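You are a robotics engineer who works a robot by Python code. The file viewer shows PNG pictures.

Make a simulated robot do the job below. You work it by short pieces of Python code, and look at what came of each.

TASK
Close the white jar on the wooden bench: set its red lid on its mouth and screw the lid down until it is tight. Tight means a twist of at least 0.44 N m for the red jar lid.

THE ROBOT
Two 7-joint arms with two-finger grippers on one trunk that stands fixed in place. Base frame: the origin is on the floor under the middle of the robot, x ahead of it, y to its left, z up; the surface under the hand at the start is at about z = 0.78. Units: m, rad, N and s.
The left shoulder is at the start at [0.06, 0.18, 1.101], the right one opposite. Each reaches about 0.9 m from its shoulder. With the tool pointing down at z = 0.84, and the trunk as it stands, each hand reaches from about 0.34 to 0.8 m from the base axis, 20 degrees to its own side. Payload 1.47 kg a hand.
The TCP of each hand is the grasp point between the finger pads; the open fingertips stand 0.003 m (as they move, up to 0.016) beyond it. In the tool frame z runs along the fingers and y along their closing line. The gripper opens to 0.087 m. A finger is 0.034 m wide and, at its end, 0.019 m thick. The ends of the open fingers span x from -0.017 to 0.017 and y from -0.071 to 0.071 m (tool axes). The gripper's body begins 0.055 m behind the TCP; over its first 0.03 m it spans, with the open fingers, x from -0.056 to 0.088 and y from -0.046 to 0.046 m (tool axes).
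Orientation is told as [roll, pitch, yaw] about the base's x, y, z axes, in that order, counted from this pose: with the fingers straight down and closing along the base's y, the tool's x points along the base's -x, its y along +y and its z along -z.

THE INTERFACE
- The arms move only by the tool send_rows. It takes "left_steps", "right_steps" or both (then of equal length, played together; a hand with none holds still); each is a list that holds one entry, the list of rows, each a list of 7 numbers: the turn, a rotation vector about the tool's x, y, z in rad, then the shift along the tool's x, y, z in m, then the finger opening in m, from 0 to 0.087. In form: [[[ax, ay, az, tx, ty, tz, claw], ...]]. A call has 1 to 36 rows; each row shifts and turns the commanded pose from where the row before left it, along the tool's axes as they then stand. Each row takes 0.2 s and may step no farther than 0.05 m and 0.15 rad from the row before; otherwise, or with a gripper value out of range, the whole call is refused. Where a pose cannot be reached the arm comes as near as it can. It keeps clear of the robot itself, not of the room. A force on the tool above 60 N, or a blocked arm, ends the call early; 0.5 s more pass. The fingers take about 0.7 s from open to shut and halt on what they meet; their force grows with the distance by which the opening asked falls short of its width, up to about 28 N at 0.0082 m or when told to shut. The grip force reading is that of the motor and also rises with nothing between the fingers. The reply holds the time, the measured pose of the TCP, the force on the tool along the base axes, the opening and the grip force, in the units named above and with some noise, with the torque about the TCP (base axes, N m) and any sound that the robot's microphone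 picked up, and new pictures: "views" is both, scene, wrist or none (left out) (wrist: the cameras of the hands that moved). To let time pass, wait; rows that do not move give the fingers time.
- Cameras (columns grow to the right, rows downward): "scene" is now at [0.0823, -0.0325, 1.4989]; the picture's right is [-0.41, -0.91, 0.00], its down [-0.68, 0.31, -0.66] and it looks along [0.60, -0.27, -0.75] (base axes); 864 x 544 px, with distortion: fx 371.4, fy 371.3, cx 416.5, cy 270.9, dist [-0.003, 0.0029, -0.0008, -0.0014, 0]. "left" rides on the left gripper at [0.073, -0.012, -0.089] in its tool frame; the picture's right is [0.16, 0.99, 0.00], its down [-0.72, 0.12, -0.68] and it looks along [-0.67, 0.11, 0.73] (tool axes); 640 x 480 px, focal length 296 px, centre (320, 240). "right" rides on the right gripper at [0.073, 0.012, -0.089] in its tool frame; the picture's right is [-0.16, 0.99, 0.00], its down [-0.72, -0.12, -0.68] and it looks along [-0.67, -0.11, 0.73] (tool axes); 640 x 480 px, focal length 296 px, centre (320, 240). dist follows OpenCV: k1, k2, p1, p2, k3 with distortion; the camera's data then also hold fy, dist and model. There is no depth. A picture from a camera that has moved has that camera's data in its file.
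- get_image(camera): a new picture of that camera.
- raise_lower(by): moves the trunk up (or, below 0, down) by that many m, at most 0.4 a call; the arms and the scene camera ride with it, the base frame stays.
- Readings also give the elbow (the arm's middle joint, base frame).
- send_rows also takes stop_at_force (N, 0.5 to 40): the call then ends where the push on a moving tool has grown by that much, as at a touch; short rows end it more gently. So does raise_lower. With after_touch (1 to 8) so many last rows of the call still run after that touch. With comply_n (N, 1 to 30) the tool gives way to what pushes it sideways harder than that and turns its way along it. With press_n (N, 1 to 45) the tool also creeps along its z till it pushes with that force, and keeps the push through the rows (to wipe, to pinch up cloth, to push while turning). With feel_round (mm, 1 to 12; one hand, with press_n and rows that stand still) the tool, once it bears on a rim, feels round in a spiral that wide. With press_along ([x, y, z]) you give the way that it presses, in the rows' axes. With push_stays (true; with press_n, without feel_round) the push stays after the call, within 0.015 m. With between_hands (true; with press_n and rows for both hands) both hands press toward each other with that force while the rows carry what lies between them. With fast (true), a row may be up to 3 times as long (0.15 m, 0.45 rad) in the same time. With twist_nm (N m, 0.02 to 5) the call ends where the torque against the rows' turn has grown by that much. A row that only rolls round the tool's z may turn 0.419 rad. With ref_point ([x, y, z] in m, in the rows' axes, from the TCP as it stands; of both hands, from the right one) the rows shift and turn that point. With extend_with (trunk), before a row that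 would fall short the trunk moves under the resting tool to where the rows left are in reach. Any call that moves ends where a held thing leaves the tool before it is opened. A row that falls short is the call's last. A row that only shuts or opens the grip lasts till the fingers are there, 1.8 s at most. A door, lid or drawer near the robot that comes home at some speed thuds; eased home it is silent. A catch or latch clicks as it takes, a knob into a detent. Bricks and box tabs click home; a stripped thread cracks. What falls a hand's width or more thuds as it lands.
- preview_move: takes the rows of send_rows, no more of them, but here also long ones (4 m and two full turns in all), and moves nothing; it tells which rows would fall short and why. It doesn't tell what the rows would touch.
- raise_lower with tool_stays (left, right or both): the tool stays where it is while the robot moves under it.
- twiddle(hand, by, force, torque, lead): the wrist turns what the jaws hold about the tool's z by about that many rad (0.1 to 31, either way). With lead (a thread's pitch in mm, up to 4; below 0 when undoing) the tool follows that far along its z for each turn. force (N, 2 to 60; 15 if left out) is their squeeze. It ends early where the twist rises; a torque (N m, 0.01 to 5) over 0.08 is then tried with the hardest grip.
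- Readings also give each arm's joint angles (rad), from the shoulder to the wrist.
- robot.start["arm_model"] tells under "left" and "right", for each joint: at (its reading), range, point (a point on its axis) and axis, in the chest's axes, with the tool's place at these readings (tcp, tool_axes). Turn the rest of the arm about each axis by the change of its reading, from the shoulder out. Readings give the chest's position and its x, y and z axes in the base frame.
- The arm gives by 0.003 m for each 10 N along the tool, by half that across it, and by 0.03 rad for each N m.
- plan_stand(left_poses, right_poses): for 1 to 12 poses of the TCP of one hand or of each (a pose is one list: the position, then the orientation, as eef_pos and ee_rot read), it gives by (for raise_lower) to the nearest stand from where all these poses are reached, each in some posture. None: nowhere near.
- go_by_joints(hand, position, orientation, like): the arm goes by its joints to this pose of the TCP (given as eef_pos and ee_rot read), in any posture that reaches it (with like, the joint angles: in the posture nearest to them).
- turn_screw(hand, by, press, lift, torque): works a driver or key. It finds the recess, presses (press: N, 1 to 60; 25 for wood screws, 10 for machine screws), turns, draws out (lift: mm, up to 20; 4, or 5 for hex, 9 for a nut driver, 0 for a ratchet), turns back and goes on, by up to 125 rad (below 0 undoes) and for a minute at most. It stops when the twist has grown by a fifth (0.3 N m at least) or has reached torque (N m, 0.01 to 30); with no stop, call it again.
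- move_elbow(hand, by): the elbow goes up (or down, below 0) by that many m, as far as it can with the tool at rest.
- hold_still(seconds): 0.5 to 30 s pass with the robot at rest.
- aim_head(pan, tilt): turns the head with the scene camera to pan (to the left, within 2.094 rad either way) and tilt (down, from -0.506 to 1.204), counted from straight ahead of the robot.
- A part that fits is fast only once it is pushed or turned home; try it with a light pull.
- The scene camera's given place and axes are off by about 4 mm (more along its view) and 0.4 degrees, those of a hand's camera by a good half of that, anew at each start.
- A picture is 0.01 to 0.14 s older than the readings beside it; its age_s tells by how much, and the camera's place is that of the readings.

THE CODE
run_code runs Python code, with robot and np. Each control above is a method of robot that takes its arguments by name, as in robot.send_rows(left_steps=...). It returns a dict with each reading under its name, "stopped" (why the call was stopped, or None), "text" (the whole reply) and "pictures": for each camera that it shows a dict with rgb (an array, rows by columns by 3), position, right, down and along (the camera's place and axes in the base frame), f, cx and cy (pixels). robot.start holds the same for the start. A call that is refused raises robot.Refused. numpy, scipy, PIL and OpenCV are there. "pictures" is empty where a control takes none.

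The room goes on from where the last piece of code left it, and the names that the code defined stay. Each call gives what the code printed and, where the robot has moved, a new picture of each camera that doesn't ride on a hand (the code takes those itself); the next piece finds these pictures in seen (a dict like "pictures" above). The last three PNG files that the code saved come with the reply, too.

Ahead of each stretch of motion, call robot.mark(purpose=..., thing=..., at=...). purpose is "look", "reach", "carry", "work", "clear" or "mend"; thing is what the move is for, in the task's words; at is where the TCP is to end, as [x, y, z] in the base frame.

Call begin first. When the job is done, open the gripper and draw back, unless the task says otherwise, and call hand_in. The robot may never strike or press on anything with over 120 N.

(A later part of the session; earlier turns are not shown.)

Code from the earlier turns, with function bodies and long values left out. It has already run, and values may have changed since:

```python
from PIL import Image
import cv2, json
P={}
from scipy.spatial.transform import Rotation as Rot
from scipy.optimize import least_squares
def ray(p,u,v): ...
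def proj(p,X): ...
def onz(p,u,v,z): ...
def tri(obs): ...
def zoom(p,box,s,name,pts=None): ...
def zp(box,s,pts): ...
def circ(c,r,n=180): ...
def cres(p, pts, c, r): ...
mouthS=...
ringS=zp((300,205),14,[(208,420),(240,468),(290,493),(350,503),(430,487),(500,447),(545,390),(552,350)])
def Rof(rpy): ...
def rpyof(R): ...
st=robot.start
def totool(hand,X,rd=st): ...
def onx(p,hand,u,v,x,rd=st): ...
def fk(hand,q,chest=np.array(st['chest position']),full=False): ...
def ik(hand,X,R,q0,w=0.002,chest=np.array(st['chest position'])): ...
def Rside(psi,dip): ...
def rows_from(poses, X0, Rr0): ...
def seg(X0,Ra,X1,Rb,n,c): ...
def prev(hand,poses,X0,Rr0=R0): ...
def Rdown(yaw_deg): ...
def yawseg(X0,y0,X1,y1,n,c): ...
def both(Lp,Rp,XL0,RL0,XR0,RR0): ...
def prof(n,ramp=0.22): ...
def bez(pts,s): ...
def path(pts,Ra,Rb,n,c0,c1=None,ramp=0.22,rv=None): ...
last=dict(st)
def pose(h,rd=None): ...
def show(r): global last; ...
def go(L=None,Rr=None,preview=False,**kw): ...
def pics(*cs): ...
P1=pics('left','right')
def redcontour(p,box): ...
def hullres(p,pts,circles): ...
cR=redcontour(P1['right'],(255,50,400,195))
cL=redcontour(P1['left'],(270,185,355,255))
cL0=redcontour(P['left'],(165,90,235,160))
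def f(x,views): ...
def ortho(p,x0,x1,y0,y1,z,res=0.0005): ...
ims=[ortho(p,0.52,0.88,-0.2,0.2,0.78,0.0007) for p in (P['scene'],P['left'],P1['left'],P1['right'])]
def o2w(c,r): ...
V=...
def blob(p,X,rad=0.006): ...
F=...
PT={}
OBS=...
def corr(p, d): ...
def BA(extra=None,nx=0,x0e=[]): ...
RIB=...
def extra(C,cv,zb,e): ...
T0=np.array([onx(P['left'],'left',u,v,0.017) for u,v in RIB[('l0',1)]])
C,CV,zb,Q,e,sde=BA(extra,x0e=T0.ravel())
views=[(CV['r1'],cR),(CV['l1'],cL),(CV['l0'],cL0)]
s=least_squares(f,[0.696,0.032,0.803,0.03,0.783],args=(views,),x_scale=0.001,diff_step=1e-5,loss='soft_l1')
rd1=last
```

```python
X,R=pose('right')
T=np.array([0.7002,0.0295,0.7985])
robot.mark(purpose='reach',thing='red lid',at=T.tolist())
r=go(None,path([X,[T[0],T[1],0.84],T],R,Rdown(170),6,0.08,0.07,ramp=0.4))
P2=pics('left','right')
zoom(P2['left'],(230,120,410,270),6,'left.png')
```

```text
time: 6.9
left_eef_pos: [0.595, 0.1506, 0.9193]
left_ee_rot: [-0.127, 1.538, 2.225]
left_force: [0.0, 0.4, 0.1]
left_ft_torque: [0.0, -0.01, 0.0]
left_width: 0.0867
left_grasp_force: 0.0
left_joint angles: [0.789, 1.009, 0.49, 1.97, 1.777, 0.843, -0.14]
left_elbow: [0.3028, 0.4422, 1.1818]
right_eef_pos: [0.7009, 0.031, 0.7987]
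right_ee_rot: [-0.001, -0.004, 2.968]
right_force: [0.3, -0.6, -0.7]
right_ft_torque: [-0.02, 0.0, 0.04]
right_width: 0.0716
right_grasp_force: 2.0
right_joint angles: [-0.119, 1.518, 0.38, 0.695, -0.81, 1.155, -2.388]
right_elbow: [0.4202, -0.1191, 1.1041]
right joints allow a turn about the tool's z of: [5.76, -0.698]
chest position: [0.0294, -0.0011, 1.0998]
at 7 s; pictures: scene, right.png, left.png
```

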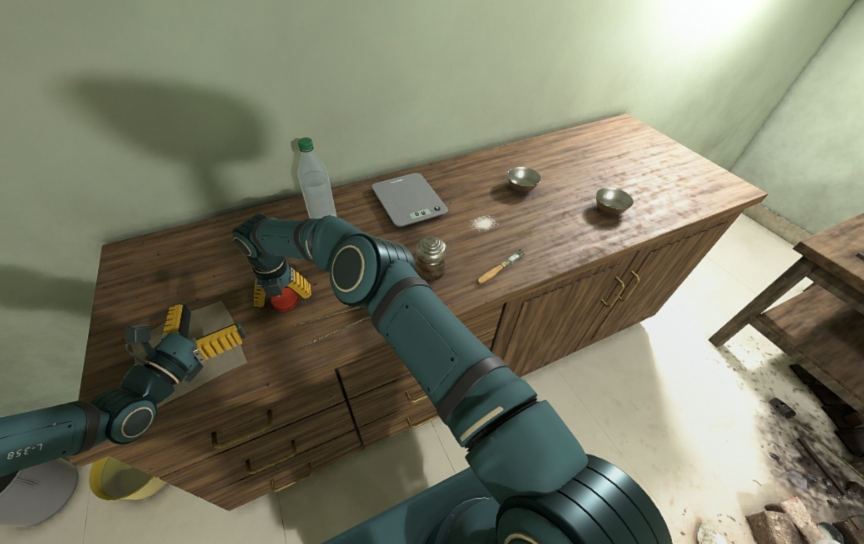

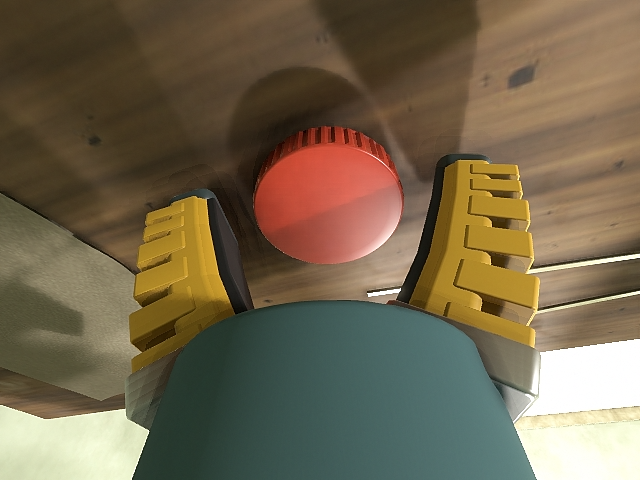

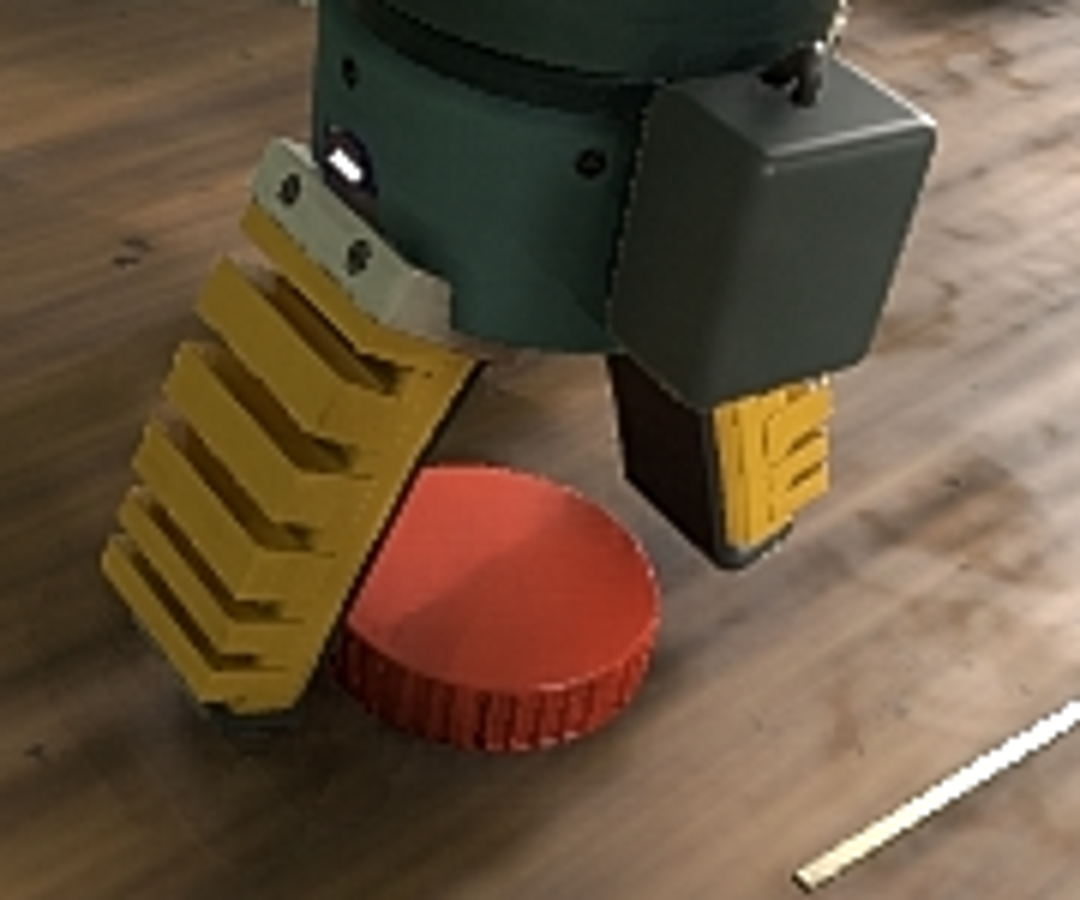

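```python
def redcontour(p,box,th=0.25):
    a=p['rgb'][box[1]:box[3],box[0]:box[2]].astype(np.float32)
    s=4
    a=cv2.resize(a,None,fx=s,fy=s,interpolation=cv2.INTER_CUBIC)
    m=(((a[...,0]-a[...,1])/(a[...,0]+a[...,1]+10)>th)&(a[...,1]<a[...,2]*1.45+12)).astype(np.uint8)
    cs,_=cv2.findContours(m,cv2.RETR_EXTERNAL,cv2.CHAIN_APPROX_NONE)
    c=max(cs,key=cv2.contourArea)
    hull=cv2.convexHull(c)[:,0,:].astype(float)
    return (hull+.5)/s-.5+[box[0],box[1]]
pr=corr(P2['right'],C['right']); pl=corr(P2['left'],C['left'])
c2=redcontour(P2['right'],(240,110,420,280),0.2)
s=least_squares(lambda x:f([x[0],x[1],x[2],0.0303,x[3]],[(pr,c2)]),[0.70,0.03,0.793,0.78],x_scale=0.001,diff_step=1e-5,loss='soft_l1');print(np.round(s.x,4),np.std(s.fun),totool('right',s.x[:3],last))
s=least_squares(lambda x:f([x[0],x[1],x[2],x[3],0.78],[(pr,c2),(CV['r1'],cR)]),[0.70,0.03,0.793,0.03],x_scale=0.001,diff_step=1e-5,loss='soft_l1');print(np.round(s.x,4),np.std(s.fun),totool('right',s.x[:3],last))
for uv in [(443,154),(437,162),(432,200),(418,255),(398,298),(208,189),(214,198),(222,265)]:
    print(uv,np.round(onx(pr,'right',*uv,0.017,last),4))
for uv in zp((230,120),6,[(735,568),(295,728)]): print('tip',np.round(onx(pl,'right',*uv,-0.016,last),4))
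zoom(P2['right'],(160,100,480,320),4,'a.png',np.vstack([proj(pr,circ(s.x[:3],s.x[3],60)),proj(pr,circ([s.x[0],s.x[1],0.78],s.x[3],60))]))
```

```text
[0.7015 0.0294 0.7952 0.7822] 0.6882530386325608 [0.00085222 0.00148521 0.00349597]
[0.7004 0.0295 0.7943 0.0304] 1.156979997453247 [-0.00021586  0.00155379  0.0044295 ]
(443, 154) [0.017  0.0459 0.0082]
(437, 162) [0.017  0.0425 0.0033]
(432, 200) [ 0.017   0.0351 -0.0178]
(418, 255) [ 0.017   0.026  -0.0393]
(398, 298) [ 0.017   0.0189 -0.0515]
(208, 189) [ 0.017  -0.0429  0.0067]
(214, 198) [ 0.017  -0.0385 -0.0004]
(222, 265) [ 0.017  -0.0263 -0.0354]
tip [-0.016   0.0437  0.0065]
tip [-0.016  -0.0494  0.0072]
at 7 s; pictures: a.png
```

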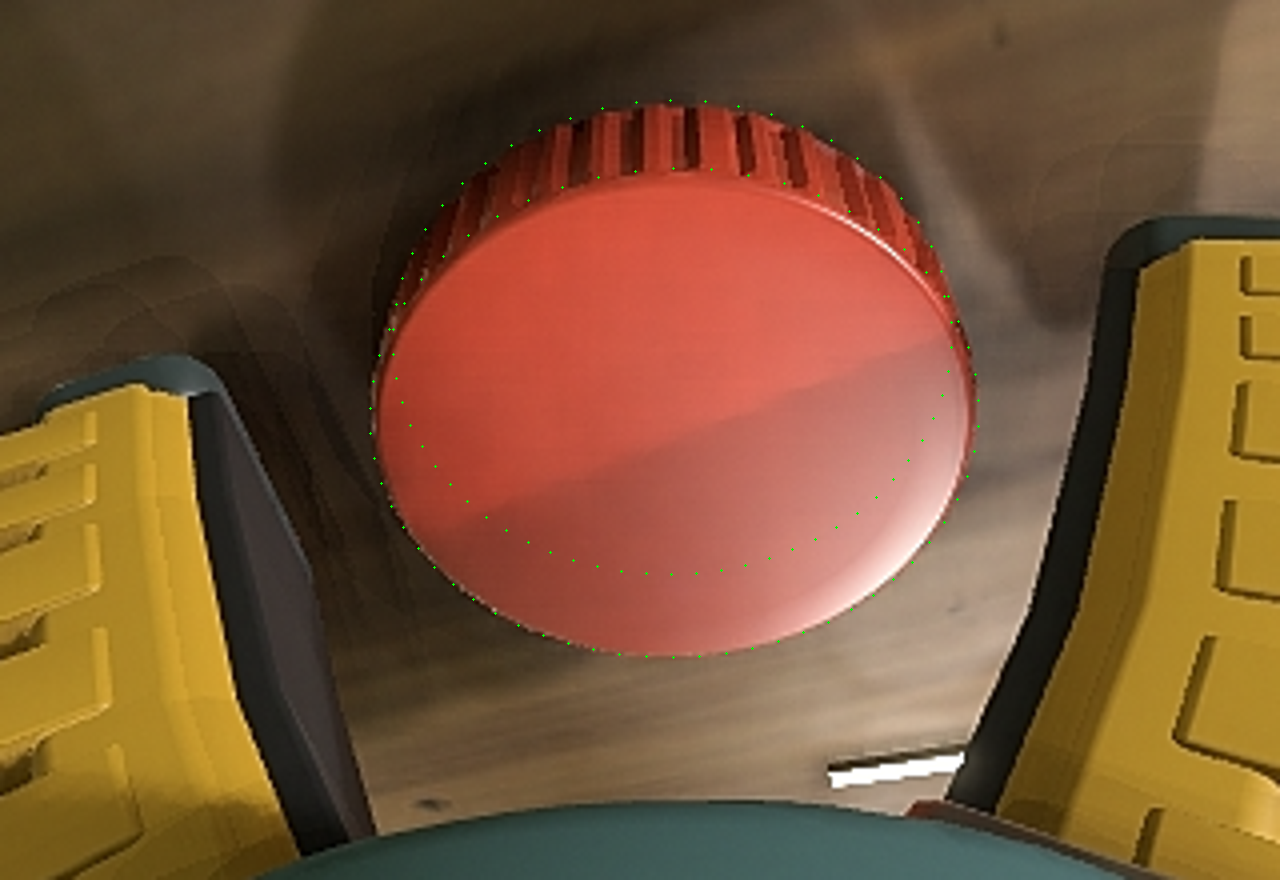

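```python
X,R=pose('right')
T=np.array([0.7010,0.0296,0.7937])
robot.mark(purpose='reach',thing='red lid',at=T.tolist())
Rp=[(X+(T-X)*0.6,R,0.067),(T,R,0.064),(T,R,0.040),(T,R,0.040)]
r=go(None,Rp)
P3=pics('left','right')
zoom(P3['left'],(230,120,410,270),6,'left.png')
```

```text
time: 8.3
left_eef_pos: [0.595, 0.1506, 0.9193]
left_ee_rot: [-0.127, 1.538, 2.225]
left_force: [0.4, -0.3, -0.8]
left_mean force: [0.16, 0.28, 0.03]
left_ft_torque: [0.01, 0.0, 0.04]
left_width: 0.0867
left_grasp_force: 0.1
left_joint angles: [0.787, 1.009, 0.49, 1.97, 1.777, 0.843, -0.14]
left_elbow: [0.3033, 0.4411, 1.1816]
right_eef_pos: [0.7012, 0.0299, 0.7953]
right_ee_rot: [-0.001, -0.005, 2.968]
right_force: [0.3, 0.0, 1.0]
right_mean force: [-0.04, 1.01, 0.61]
right_ft_torque: [0.0, 0.03, 0.01]
right_width: 0.0562
right_grasp_force: 28.9
right_joint angles: [-0.117, 1.529, 0.379, 0.684, -0.81, 1.152, -2.395]
right_elbow: [0.4223, -0.1205, 1.0991]
right joints allow a turn about the tool's z of: [5.76, -0.698]
chest position: [0.0293, -0.0011, 1.0998]
at 8 s; pictures: scene, right.png, left.png
```

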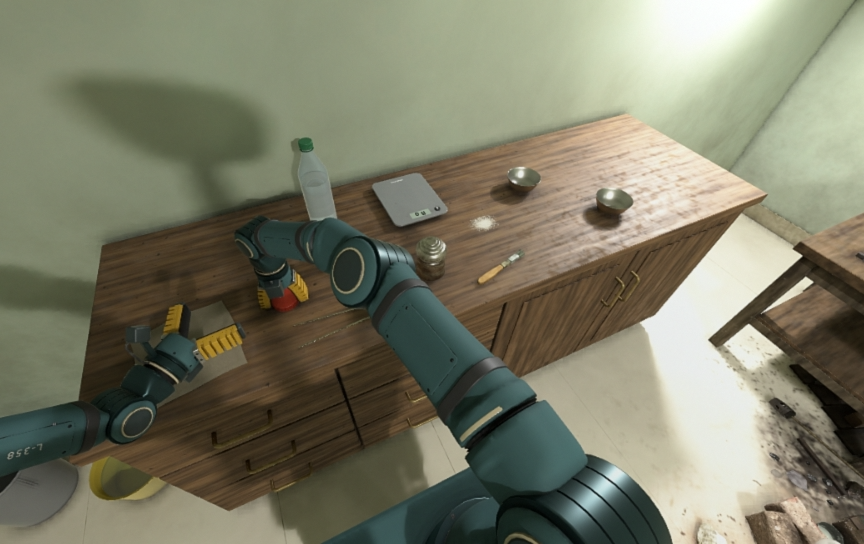

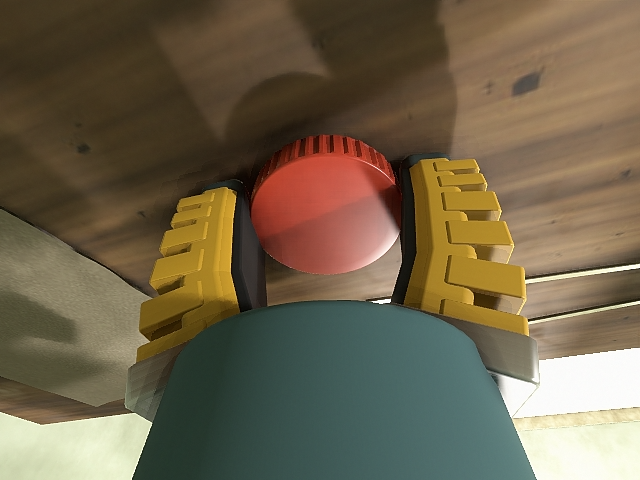

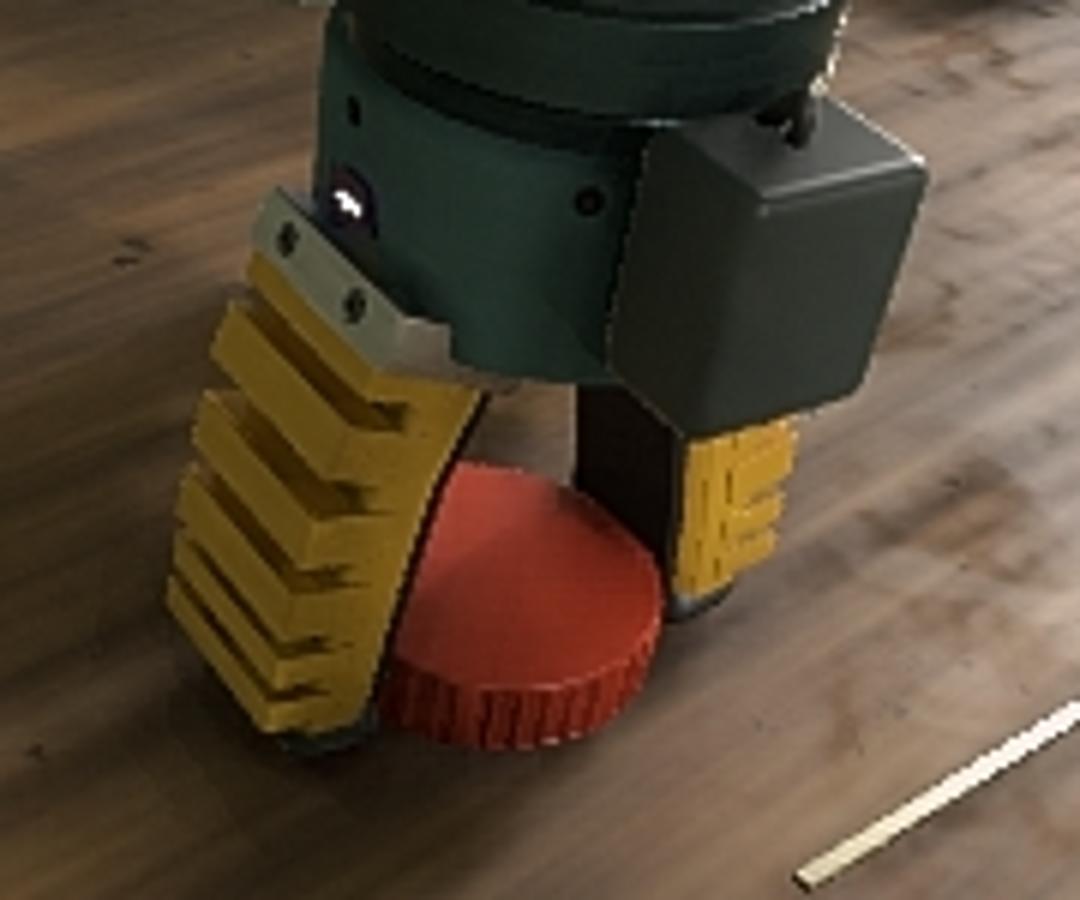

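```python
ps=CV['s0']
silS=zp((300,205),14,[(196,490),(215,570),(245,690),(275,785),(310,835),(360,868),(420,884),(480,878),(550,852),(620,802),(660,735),(655,660),(635,545),(615,450)])
silL1=zp((230,50),6,[(520,470),(508,560),(506,610),(522,642),(570,672),(640,694),(700,697),(750,685),(778,655)])
silL0=zp((30,90),5,[(160,440),(230,372),(300,315),(335,293),(375,286),(430,298),(480,328),(518,362)])
def jarres(x):
    cx,cy,r,zs,zm,rm,zr,rr=x
    body=[([cx,cy,0.780],r-0.004),([cx,cy,0.7815],r-0.0012),([cx,cy,0.785],r),([cx,cy,zs],r)]
    return np.r_[hullres(ps,silS,body),hullres(CV['l1'],silL1,body),hullres(CV['l0'],silL0[1:],body),cres(ps,mouthS,np.array([cx,cy,zm]),rm),cres(ps,ringS,np.array([cx,cy,zr]),rr),(zs-0.857)/0.005]
s=least_squares(jarres,[0.795,-0.11,0.036,0.857,0.89,0.027,0.875,0.03],x_scale=0.001,diff_step=1e-5,loss='soft_l1');print(np.round(s.x,4),np.round(s.fun,1))
JAR=s.x
c3=redcontour(P3['right'],(240,120,420,290),0.2); pr=corr(P3['right'],C['right'])
s=least_squares(lambda x:f([x[0],x[1],x[2],0.0303,x[2]-0.0135],[(pr,c3)]),[0.70,0.03,0.793],x_scale=0.001,diff_step=1e-5,loss='soft_l1');print(np.round(s.x,4),np.std(s.fun),totool('right',s.x[:3],last))
```

```text
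[ 0.7917 -0.1144  0.0365  0.8569  0.8894  0.0272  0.8743  0.0301] [-0.2  0.   0.3  0.1  0.1  0.1  0.3 -0.  -0.4 -0.4  0.1  0.2  0.3  0.2
 -0.1 -0.4 -0.1  0.4  0.1  0.1 -0.  -0.2 -0.7  0.4  0.4  0.2  0.3 -0.1
 -0.9 -0.8  0.2 -0.3 -0.1  0.1  0.   0.1 -0.8 -0.3  0.4  0.5  0.3  0.3
  0.3  0.3 -0.1 -0.5 -0.5 -0.2 -0. ]
[0.7028 0.0278 0.7963] 5.751975253856044 [ 0.00190406  0.00179936 -0.00096846]
at 8 s; pictures: none, as the robot has not moved
```

```python
def spheres(X,R):
    pts=[((0,0.045,-0.005),0.03),((0,-0.045,-0.005),0.03),((0,0,-0.08),0.045),((0.073,0,-0.092),0.025),((-0.04,0,-0.075),0.025),((0,0,-0.14),0.045),((0,0,-0.19),0.055)]
    return [(X+R@np.array(p),r) for p,r in pts]
def gap(Lp,Rp):
    return np.round([min(np.linalg.norm(a-b)-ra-rb for a,ra in spheres(l[0],l[1]) for b,rb in spheres(r[0],r[1])) for l,r in zip(Lp,Rp)],3)
XLn,RLn=pose('left'); XRn,RRn=pose('right')
RS=Rside(np.radians(-45),np.radians(1.5)); h=RS[:,2]
G=np.array([JAR[0],JAR[1],0.842])-0.004*h; PRE=G-0.065*h+[0,0,0.006]
HOV=np.array([0.722,-0.114,0.985])
Rp=path([XRn,XRn+[0,0,0.13],[0.715,-0.06,0.985],HOV],RRn,Rdown(178),11,0.04,ramp=0.35); Rp+=[Rp[-1]]*5
Lp=[(XLn,RLn,0.087)]*3+path([XLn,PRE-0.09*h+[0,0,0.01],PRE],RLn,RS,13,0.087,ramp=0.4)
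print(gap(Lp,Rp)); go(Lp,Rp,preview=True)
```

```text
[0.085 0.081 0.088 0.095 0.096 0.098 0.097 0.097 0.095 0.09  0.084 0.08
 0.067 0.057 0.05  0.048]
every row is in reach
at 8 s; pictures: scene
```

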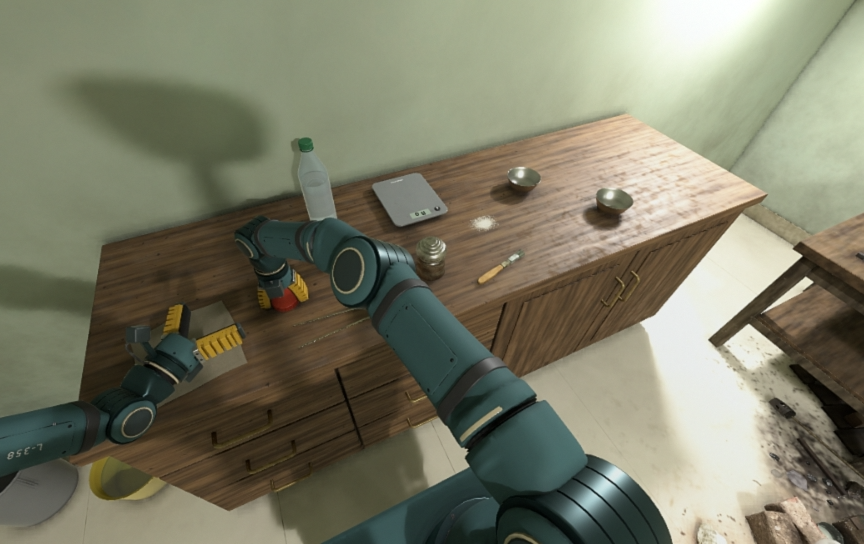

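```python
robot.mark(purpose='carry',thing='red lid',at=HOV.tolist())
r=go(Lp,Rp)
P4=pics('left','right')
```

```text
time: 12.0
left_eef_pos: [0.743, -0.0651, 0.8495]
left_ee_rot: [0.125, 1.543, 2.484]
left_force: [0.1, -1.5, -0.3]
left_ft_torque: [0.02, 0.03, 0.0]
left_width: 0.0867
left_grasp_force: 0.2
left_joint angles: [0.302, 1.515, 0.545, 1.265, 1.974, 0.654, -0.166]
left_elbow: [0.4126, 0.2582, 1.0577]
right_eef_pos: [0.7218, -0.115, 0.9855]
right_ee_rot: [0.003, -0.002, 3.105]
right_force: [0.2, 0.2, -0.4]
right_ft_torque: [-0.02, 0.03, 0.04]
right_width: 0.0565
right_grasp_force: 28.6
right_joint angles: [0.045, 1.133, 0.468, 0.836, -0.787, 1.375, -2.702]
right_elbow: [0.4053, -0.2206, 1.2162]
left joints allow a turn about the tool's z of: [3.665, -3.316]
right joints allow a turn about the tool's z of: [6.109, -0.349]
chest position: [0.0294, -0.0011, 1.0998]
at 12 s; pictures: scene, left.png, right.png
```

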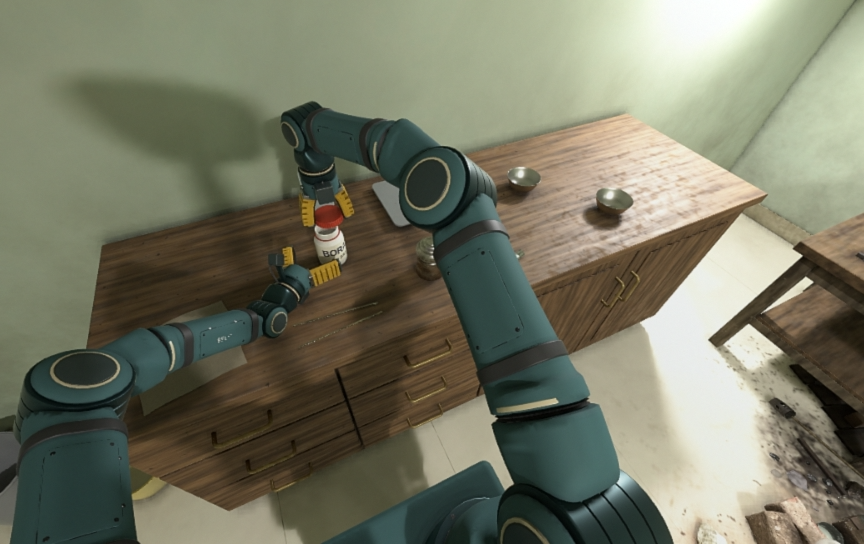

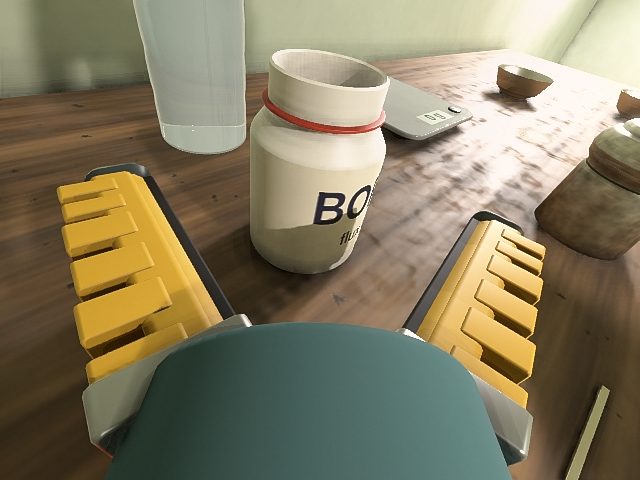

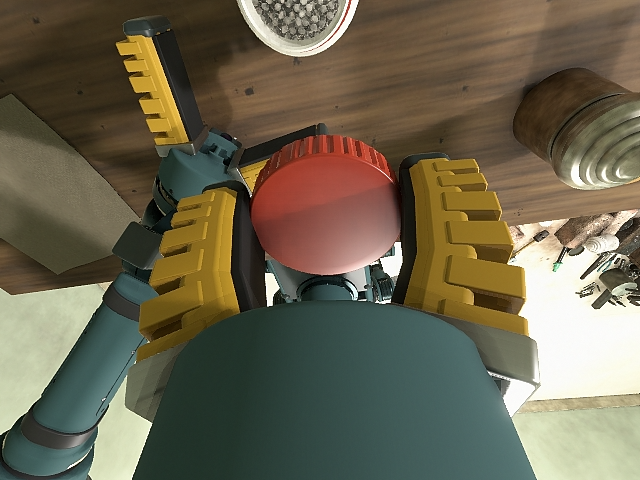

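```python
pl=corr(P4['left'],C['left']); pr=corr(P4['right'],C['right'])
x=JAR
pts=np.vstack([proj(pl,circ([x[0],x[1],z],r_,50)) for z,r_ in [(0.785,x[2]),(0.857,x[2]),(x[4],x[5]),(x[6],x[7])]])
zoom(P4['left'],(230,35,410,285),5,'a.png',pts)
pts=np.vstack([proj(pr,circ([x[0],x[1],z],r_,70)) for z,r_ in [(0.857,x[2]),(x[4],x[5])]])
zoom(P4['right'],(220,0,380,80),7,'b.png',pts)
zoom(P4['right'],(220,120,430,290),6,'c.png')
```

```text
at 12 s; pictures: a.png, b.png, c.png
```

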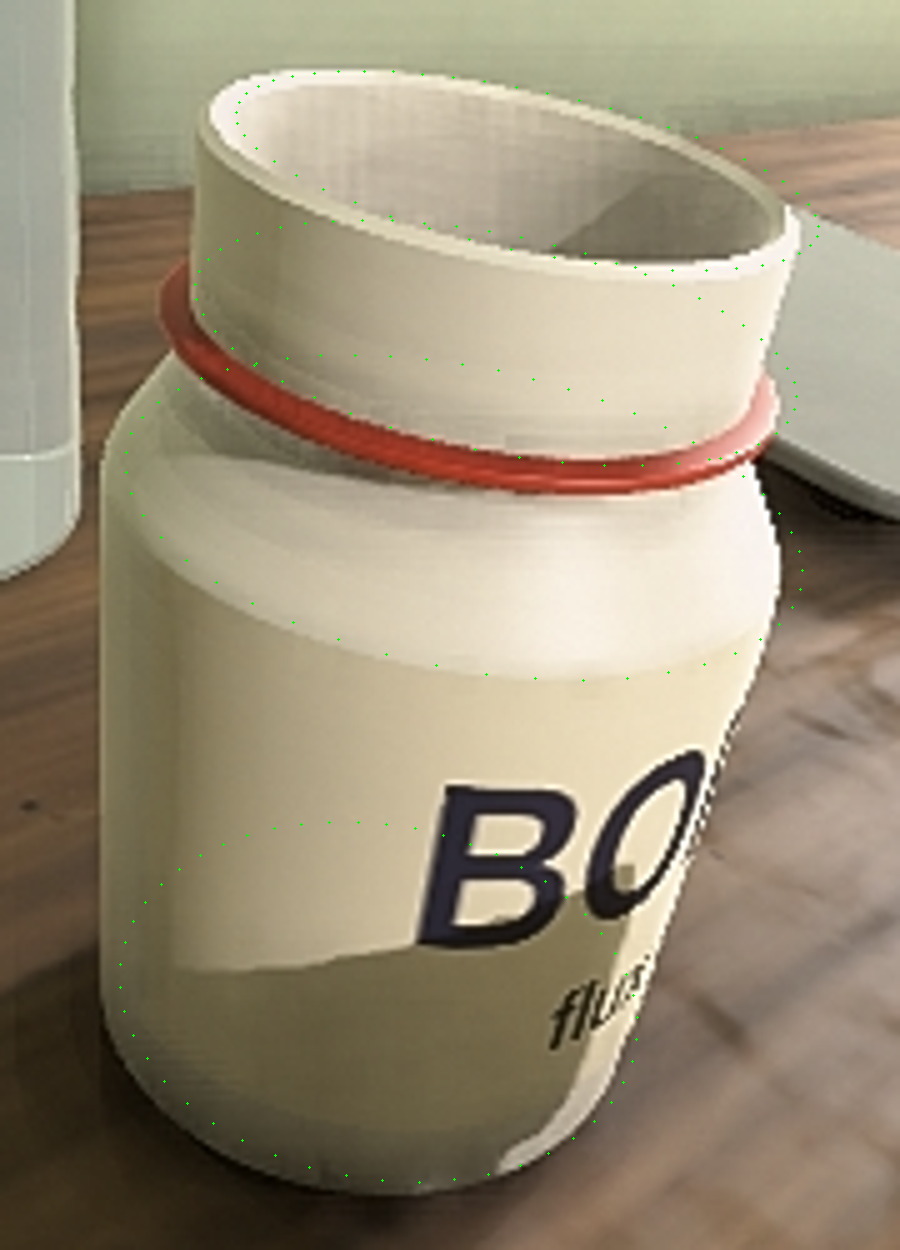

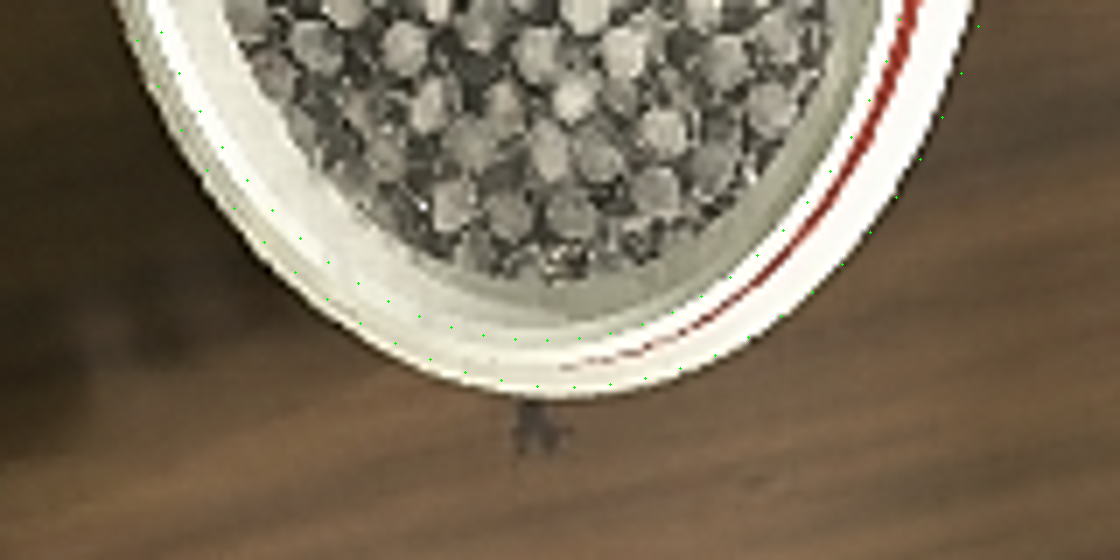

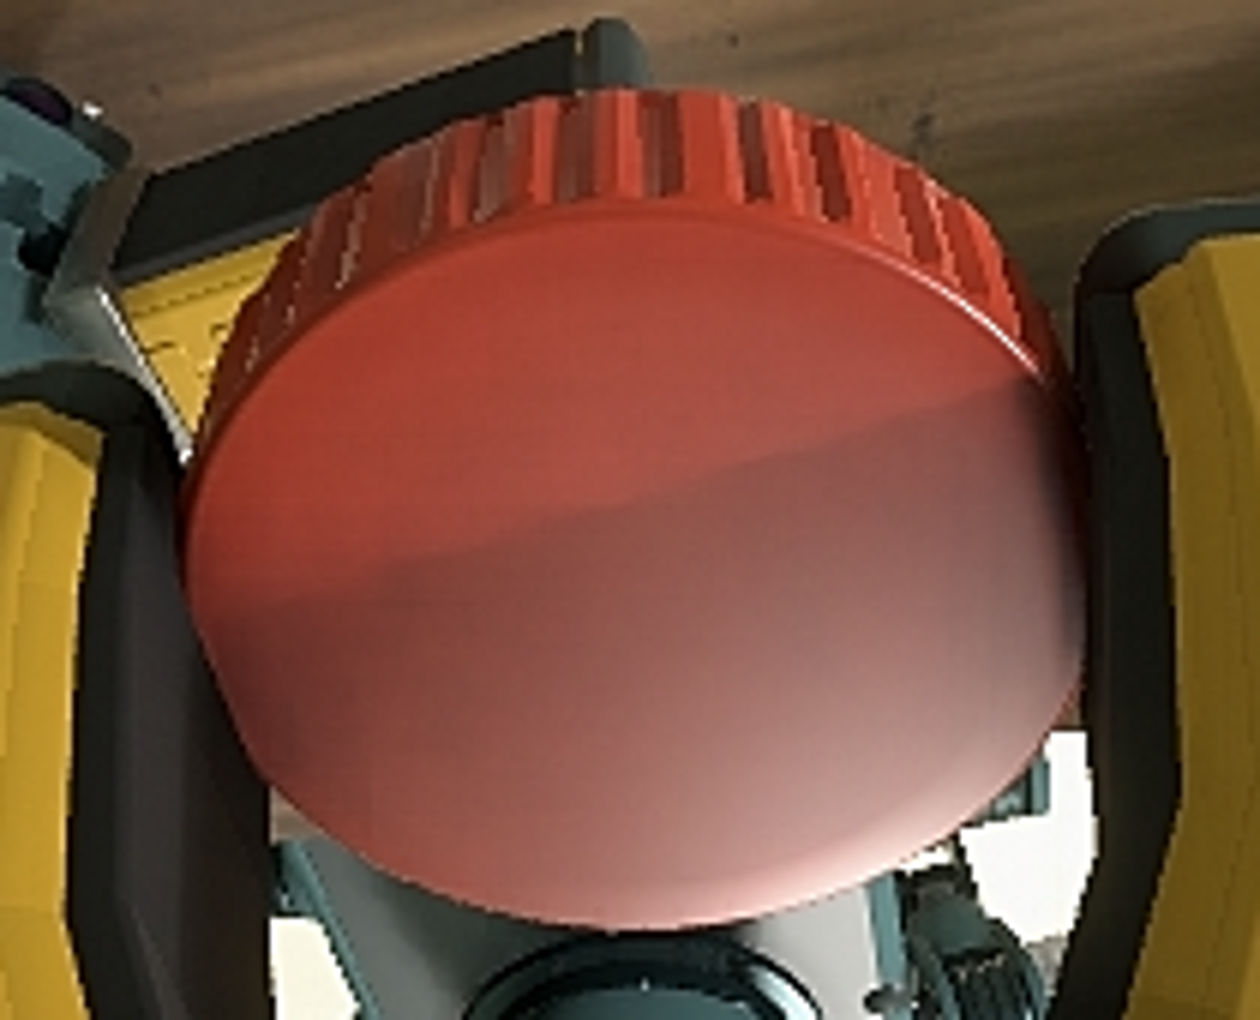

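```python
b=(230,35)
sil4=zp(b,5,[(100,500),(100,650),(100,800),(100,960),(106,1030),(140,1090),(210,1148),(300,1182),(400,1193),(490,1180),(560,1143),(610,1085),(650,975),(700,830),(745,705),(775,620)])
mouth4=zp(b,5,[(198,130),(215,95),(270,72),(350,68),(450,76),(560,96),(660,125),(740,165),(790,208),(798,240),(760,270),(690,281),(600,277),(500,262),(400,240),(300,208),(230,170)])
lab4=zp(b,5,[(170,562),(250,605),(340,642),(440,667),(540,679),(640,675),(720,652)])
def jarres4(x):
    cx,cy,r,zs,zm,rm,z0=x
    body=[([cx,cy,z0],r-0.004),([cx,cy,z0+0.0015],r-0.0012),([cx,cy,z0+0.005],r),([cx,cy,zs],r)]
    return np.r_[hullres(pl,sil4,body),cres(pl,mouth4,np.array([cx,cy,zm]),rm),cres(pl,lab4,np.array([cx,cy,zs]),r),(r-0.0365)/0.0003,(z0-0.78)/0.001]
s=least_squares(jarres4,[0.795,-0.11,0.036,0.857,0.89,0.027,0.78],x_scale=0.001,diff_step=1e-5,loss='soft_l1');print(np.round(s.x,4),np.round(s.fun,1))
J4=s.x; print(totool('left',[J4[0],J4[1],0.842],last))
# lid in right tool frame
def toolcam(p,hand,rd):
    X,R=pose(hand,rd); q=dict(p); q['position']=(p['position']-X)@R
    for k in('right','down','along'): q[k]=np.array(p[k])@R
    return q
tr=toolcam(pr,'right',last)
b=(220,120)
top=zp(b,6,[(200,490),(250,390),(330,310),(440,245),(560,210),(660,202),(780,212),(890,255),(990,325),(1050,400),(1070,700),(1000,790),(900,860),(780,912),(650,930),(520,918),(400,882),(300,812)])
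bot=zp(b,6,[(240,310),(320,205),(385,155),(480,113),(540,97),(620,88),(700,88),(780,98),(840,125),(920,165),(985,215)])
def lidres(x,tilt=True):
    Rl=Rot.from_rotvec([x[4],x[5],0]).as_matrix(); q=dict(tr); q['position']=(tr['position']-x[:3])@Rl
    for k in('right','down','along'): q[k]=tr[k]@Rl
    return np.r_[cres(q,top,np.zeros(3),x[6]),cres(q,bot,np.array([0,0,x[3]]),x[6]+0.0004),(x[6]-0.0299)/0.0002,x[4]/0.02,x[5]/0.02]
s=least_squares(lidres,[0.0005,0.0005,0.001,0.0135,0.001,0.001,0.03],x_scale=0.001,diff_step=1e-3,loss='soft_l1');print(np.round(s.x,4),np.round(s.fun,1))
LT=s.x
```

```text
[ 0.7925 -0.1119  0.0367  0.8578  0.889   0.0283  0.7804] [-0.2 -0.2 -0.1 -0.   0.7  0.6  0.1 -0.5 -0.6 -0.1  0.1  0.1  0.1  0.
  0.3  0.4  0.1 -0.9  0.4  0.5  0.7  1.   1.2  0.3 -0.8 -1.6 -0.3  0.2
  0.1 -0.   0.4  1.1  1.1 -0.3 -1.  -0.4 -0.   0.5  0.8  0.7  0.5  0.4]
[-0.00561392 -0.00172531  0.06825787]
[-0.0013  0.0008  0.0005  0.0151  0.0138 -0.0051  0.0299] [-0.7 -0.5 -0.4  0.   0.3  0.3  0.9  0.1 -0.6 -1.2  0.1 -0.1 -0.5  0.3
  0.2  0.1  0.6 -0.2  0.7  0.4  0.4 -0.2 -0.4 -0.6 -0.3  0.5 -0.4  0.3
  1.3 -0.   0.7 -0.3]
at 12 s; pictures: none, as the robot has not moved
```

```python
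XLn,RLn=pose('left')
G=np.array([J4[0],J4[1],0.8415])-0.003*h
Lp=path([XLn,G-0.03*h,G],RLn,RS,7,0.087,ramp=0.45)+[(G,RS,0.078),(G,RS,0.072),(G,RS,0.05),(G,RS,0.05)]
robot.mark(purpose='reach',thing='white jar',at=G.tolist())
r=go(Lp,None)
P5=pics('left','right')
```

```text
time: 15.2
left_eef_pos: [0.7909, -0.1099, 0.8411]
left_ee_rot: [0.08, 1.543, 2.439]
left_force: [-0.6, -0.4, 0.2]
left_mean force: [0.19, 0.06, 0.25]
left_ft_torque: [0.01, -0.02, -0.05]
left_width: 0.068
left_grasp_force: 26.7
left_joint angles: [0.14, 1.662, 0.531, 0.888, 1.822, 0.586, 0.098]
left_elbow: [0.4191, 0.1855, 1.0265]
right_eef_pos: [0.7218, -0.115, 0.9855]
right_ee_rot: [0.003, -0.002, 3.105]
right_force: [-0.5, 0.0, 0.7]
right_mean force: [-0.17, 0.01, 0.25]
right_ft_torque: [0.01, 0.0, 0.0]
right_width: 0.0565
right_grasp_force: 28.4
right_joint angles: [0.045, 1.133, 0.468, 0.836, -0.787, 1.375, -2.702]
right_elbow: [0.4053, -0.2206, 1.2162]
left joints allow a turn about the tool's z of: [3.665, -2.793]
chest position: [0.0294, -0.0011, 1.0998]
at 15 s; pictures: scene, left.png, right.png
```

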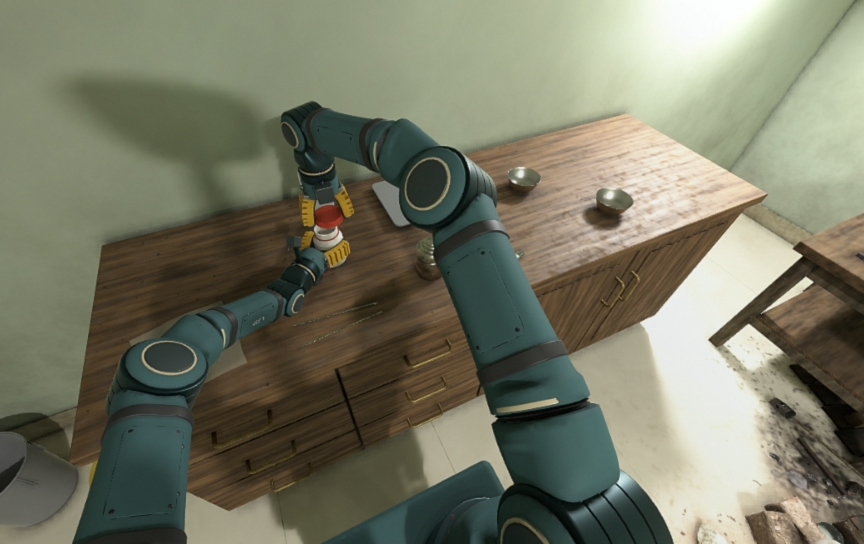

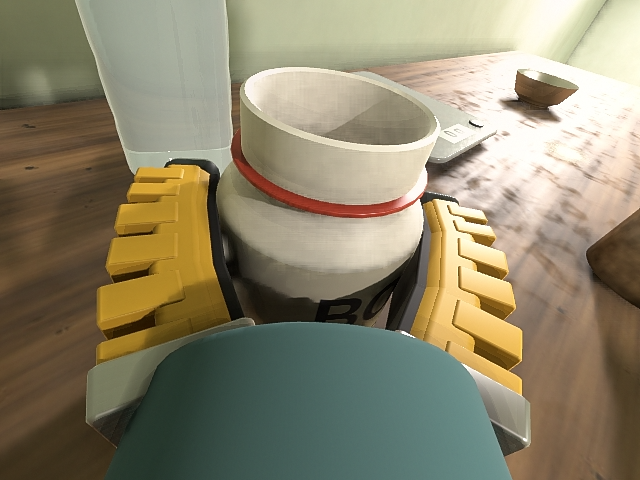

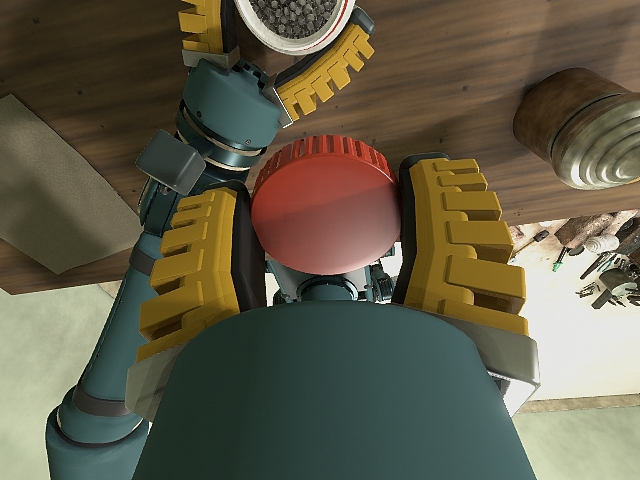

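```python
XG,RG=pose('left')
G2=XG+np.array([0.722-0.7925,-0.1145+0.1119,-0.0005])
Lp=path([XG,XG+[-0.004,0,0.008],G2+[0.004,0,0.008],G2],RG,RG,9,0.05,ramp=0.45)
Lp+=[Lp[-1]]*2
robot.mark(purpose='carry',thing='white jar',at=G2.tolist())
r=go(Lp,None)
P6=pics('left','right')
```

```text
time: 17.5
left_eef_pos: [0.7205, -0.112, 0.8413]
left_ee_rot: [0.092, 1.543, 2.451]
left_force: [-0.4, 0.7, -0.3]
left_mean force: [0.16, -0.13, -1.38]
left_ft_torque: [0.01, -0.03, 0.0]
left_width: 0.068
left_grasp_force: 25.4
left_joint angles: [0.255, 1.564, 0.571, 1.3, 2.11, 0.674, -0.335]
left_elbow: [0.4192, 0.2388, 1.048]
right_eef_pos: [0.7218, -0.115, 0.9855]
right_ee_rot: [0.003, -0.002, 3.105]
right_force: [-0.8, -0.5, 0.1]
right_mean force: [-0.02, 0.05, -0.14]
right_ft_torque: [0.0, -0.01, 0.03]
right_width: 0.0565
right_grasp_force: 28.2
right_joint angles: [0.045, 1.133, 0.468, 0.838, -0.787, 1.375, -2.702]
right_elbow: [0.4053, -0.2206, 1.2162]
left joints allow a turn about the tool's z of: [3.491, -4.538]
chest position: [0.0295, -0.0011, 1.0998]
at 18 s; pictures: scene, left.png, right.png
```

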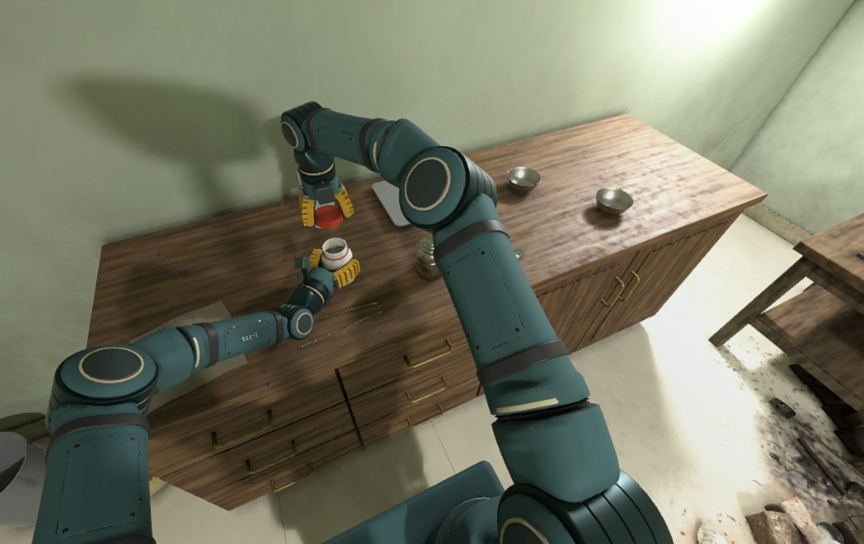

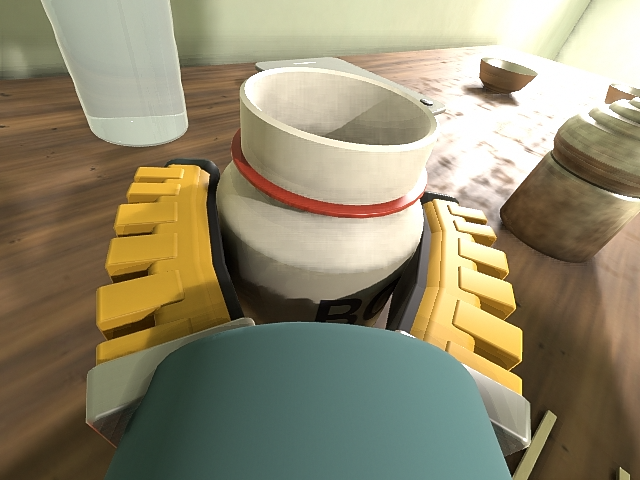

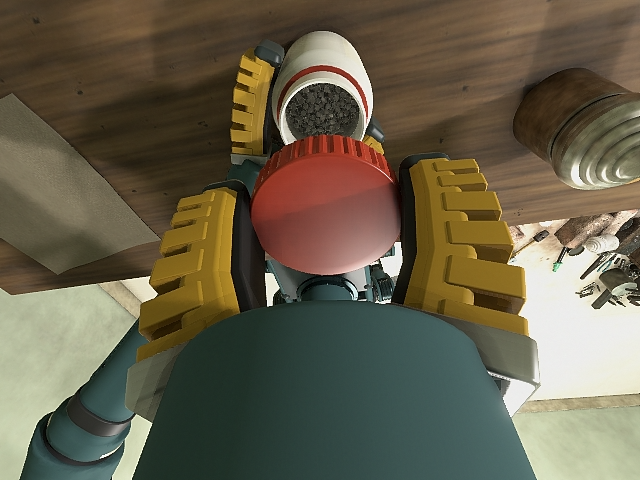

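```python
pl=corr(P6['left'],C['left']); pr=corr(P6['right'],C['right'])
cen=np.array([0.7222,-0.114,0.889])
zoom(P6['left'],(220,55,450,230),5,'a.png',proj(pl,circ(cen,0.0283,60)))
zoom(P6['right'],(260,20,390,160),8,'b.png',np.vstack([proj(pr,circ(cen,0.0283,60)),proj(pr,circ([cen[0],cen[1],0.785],0.0367,60))]))
```

```text
at 18 s; pictures: a.png, b.png
```

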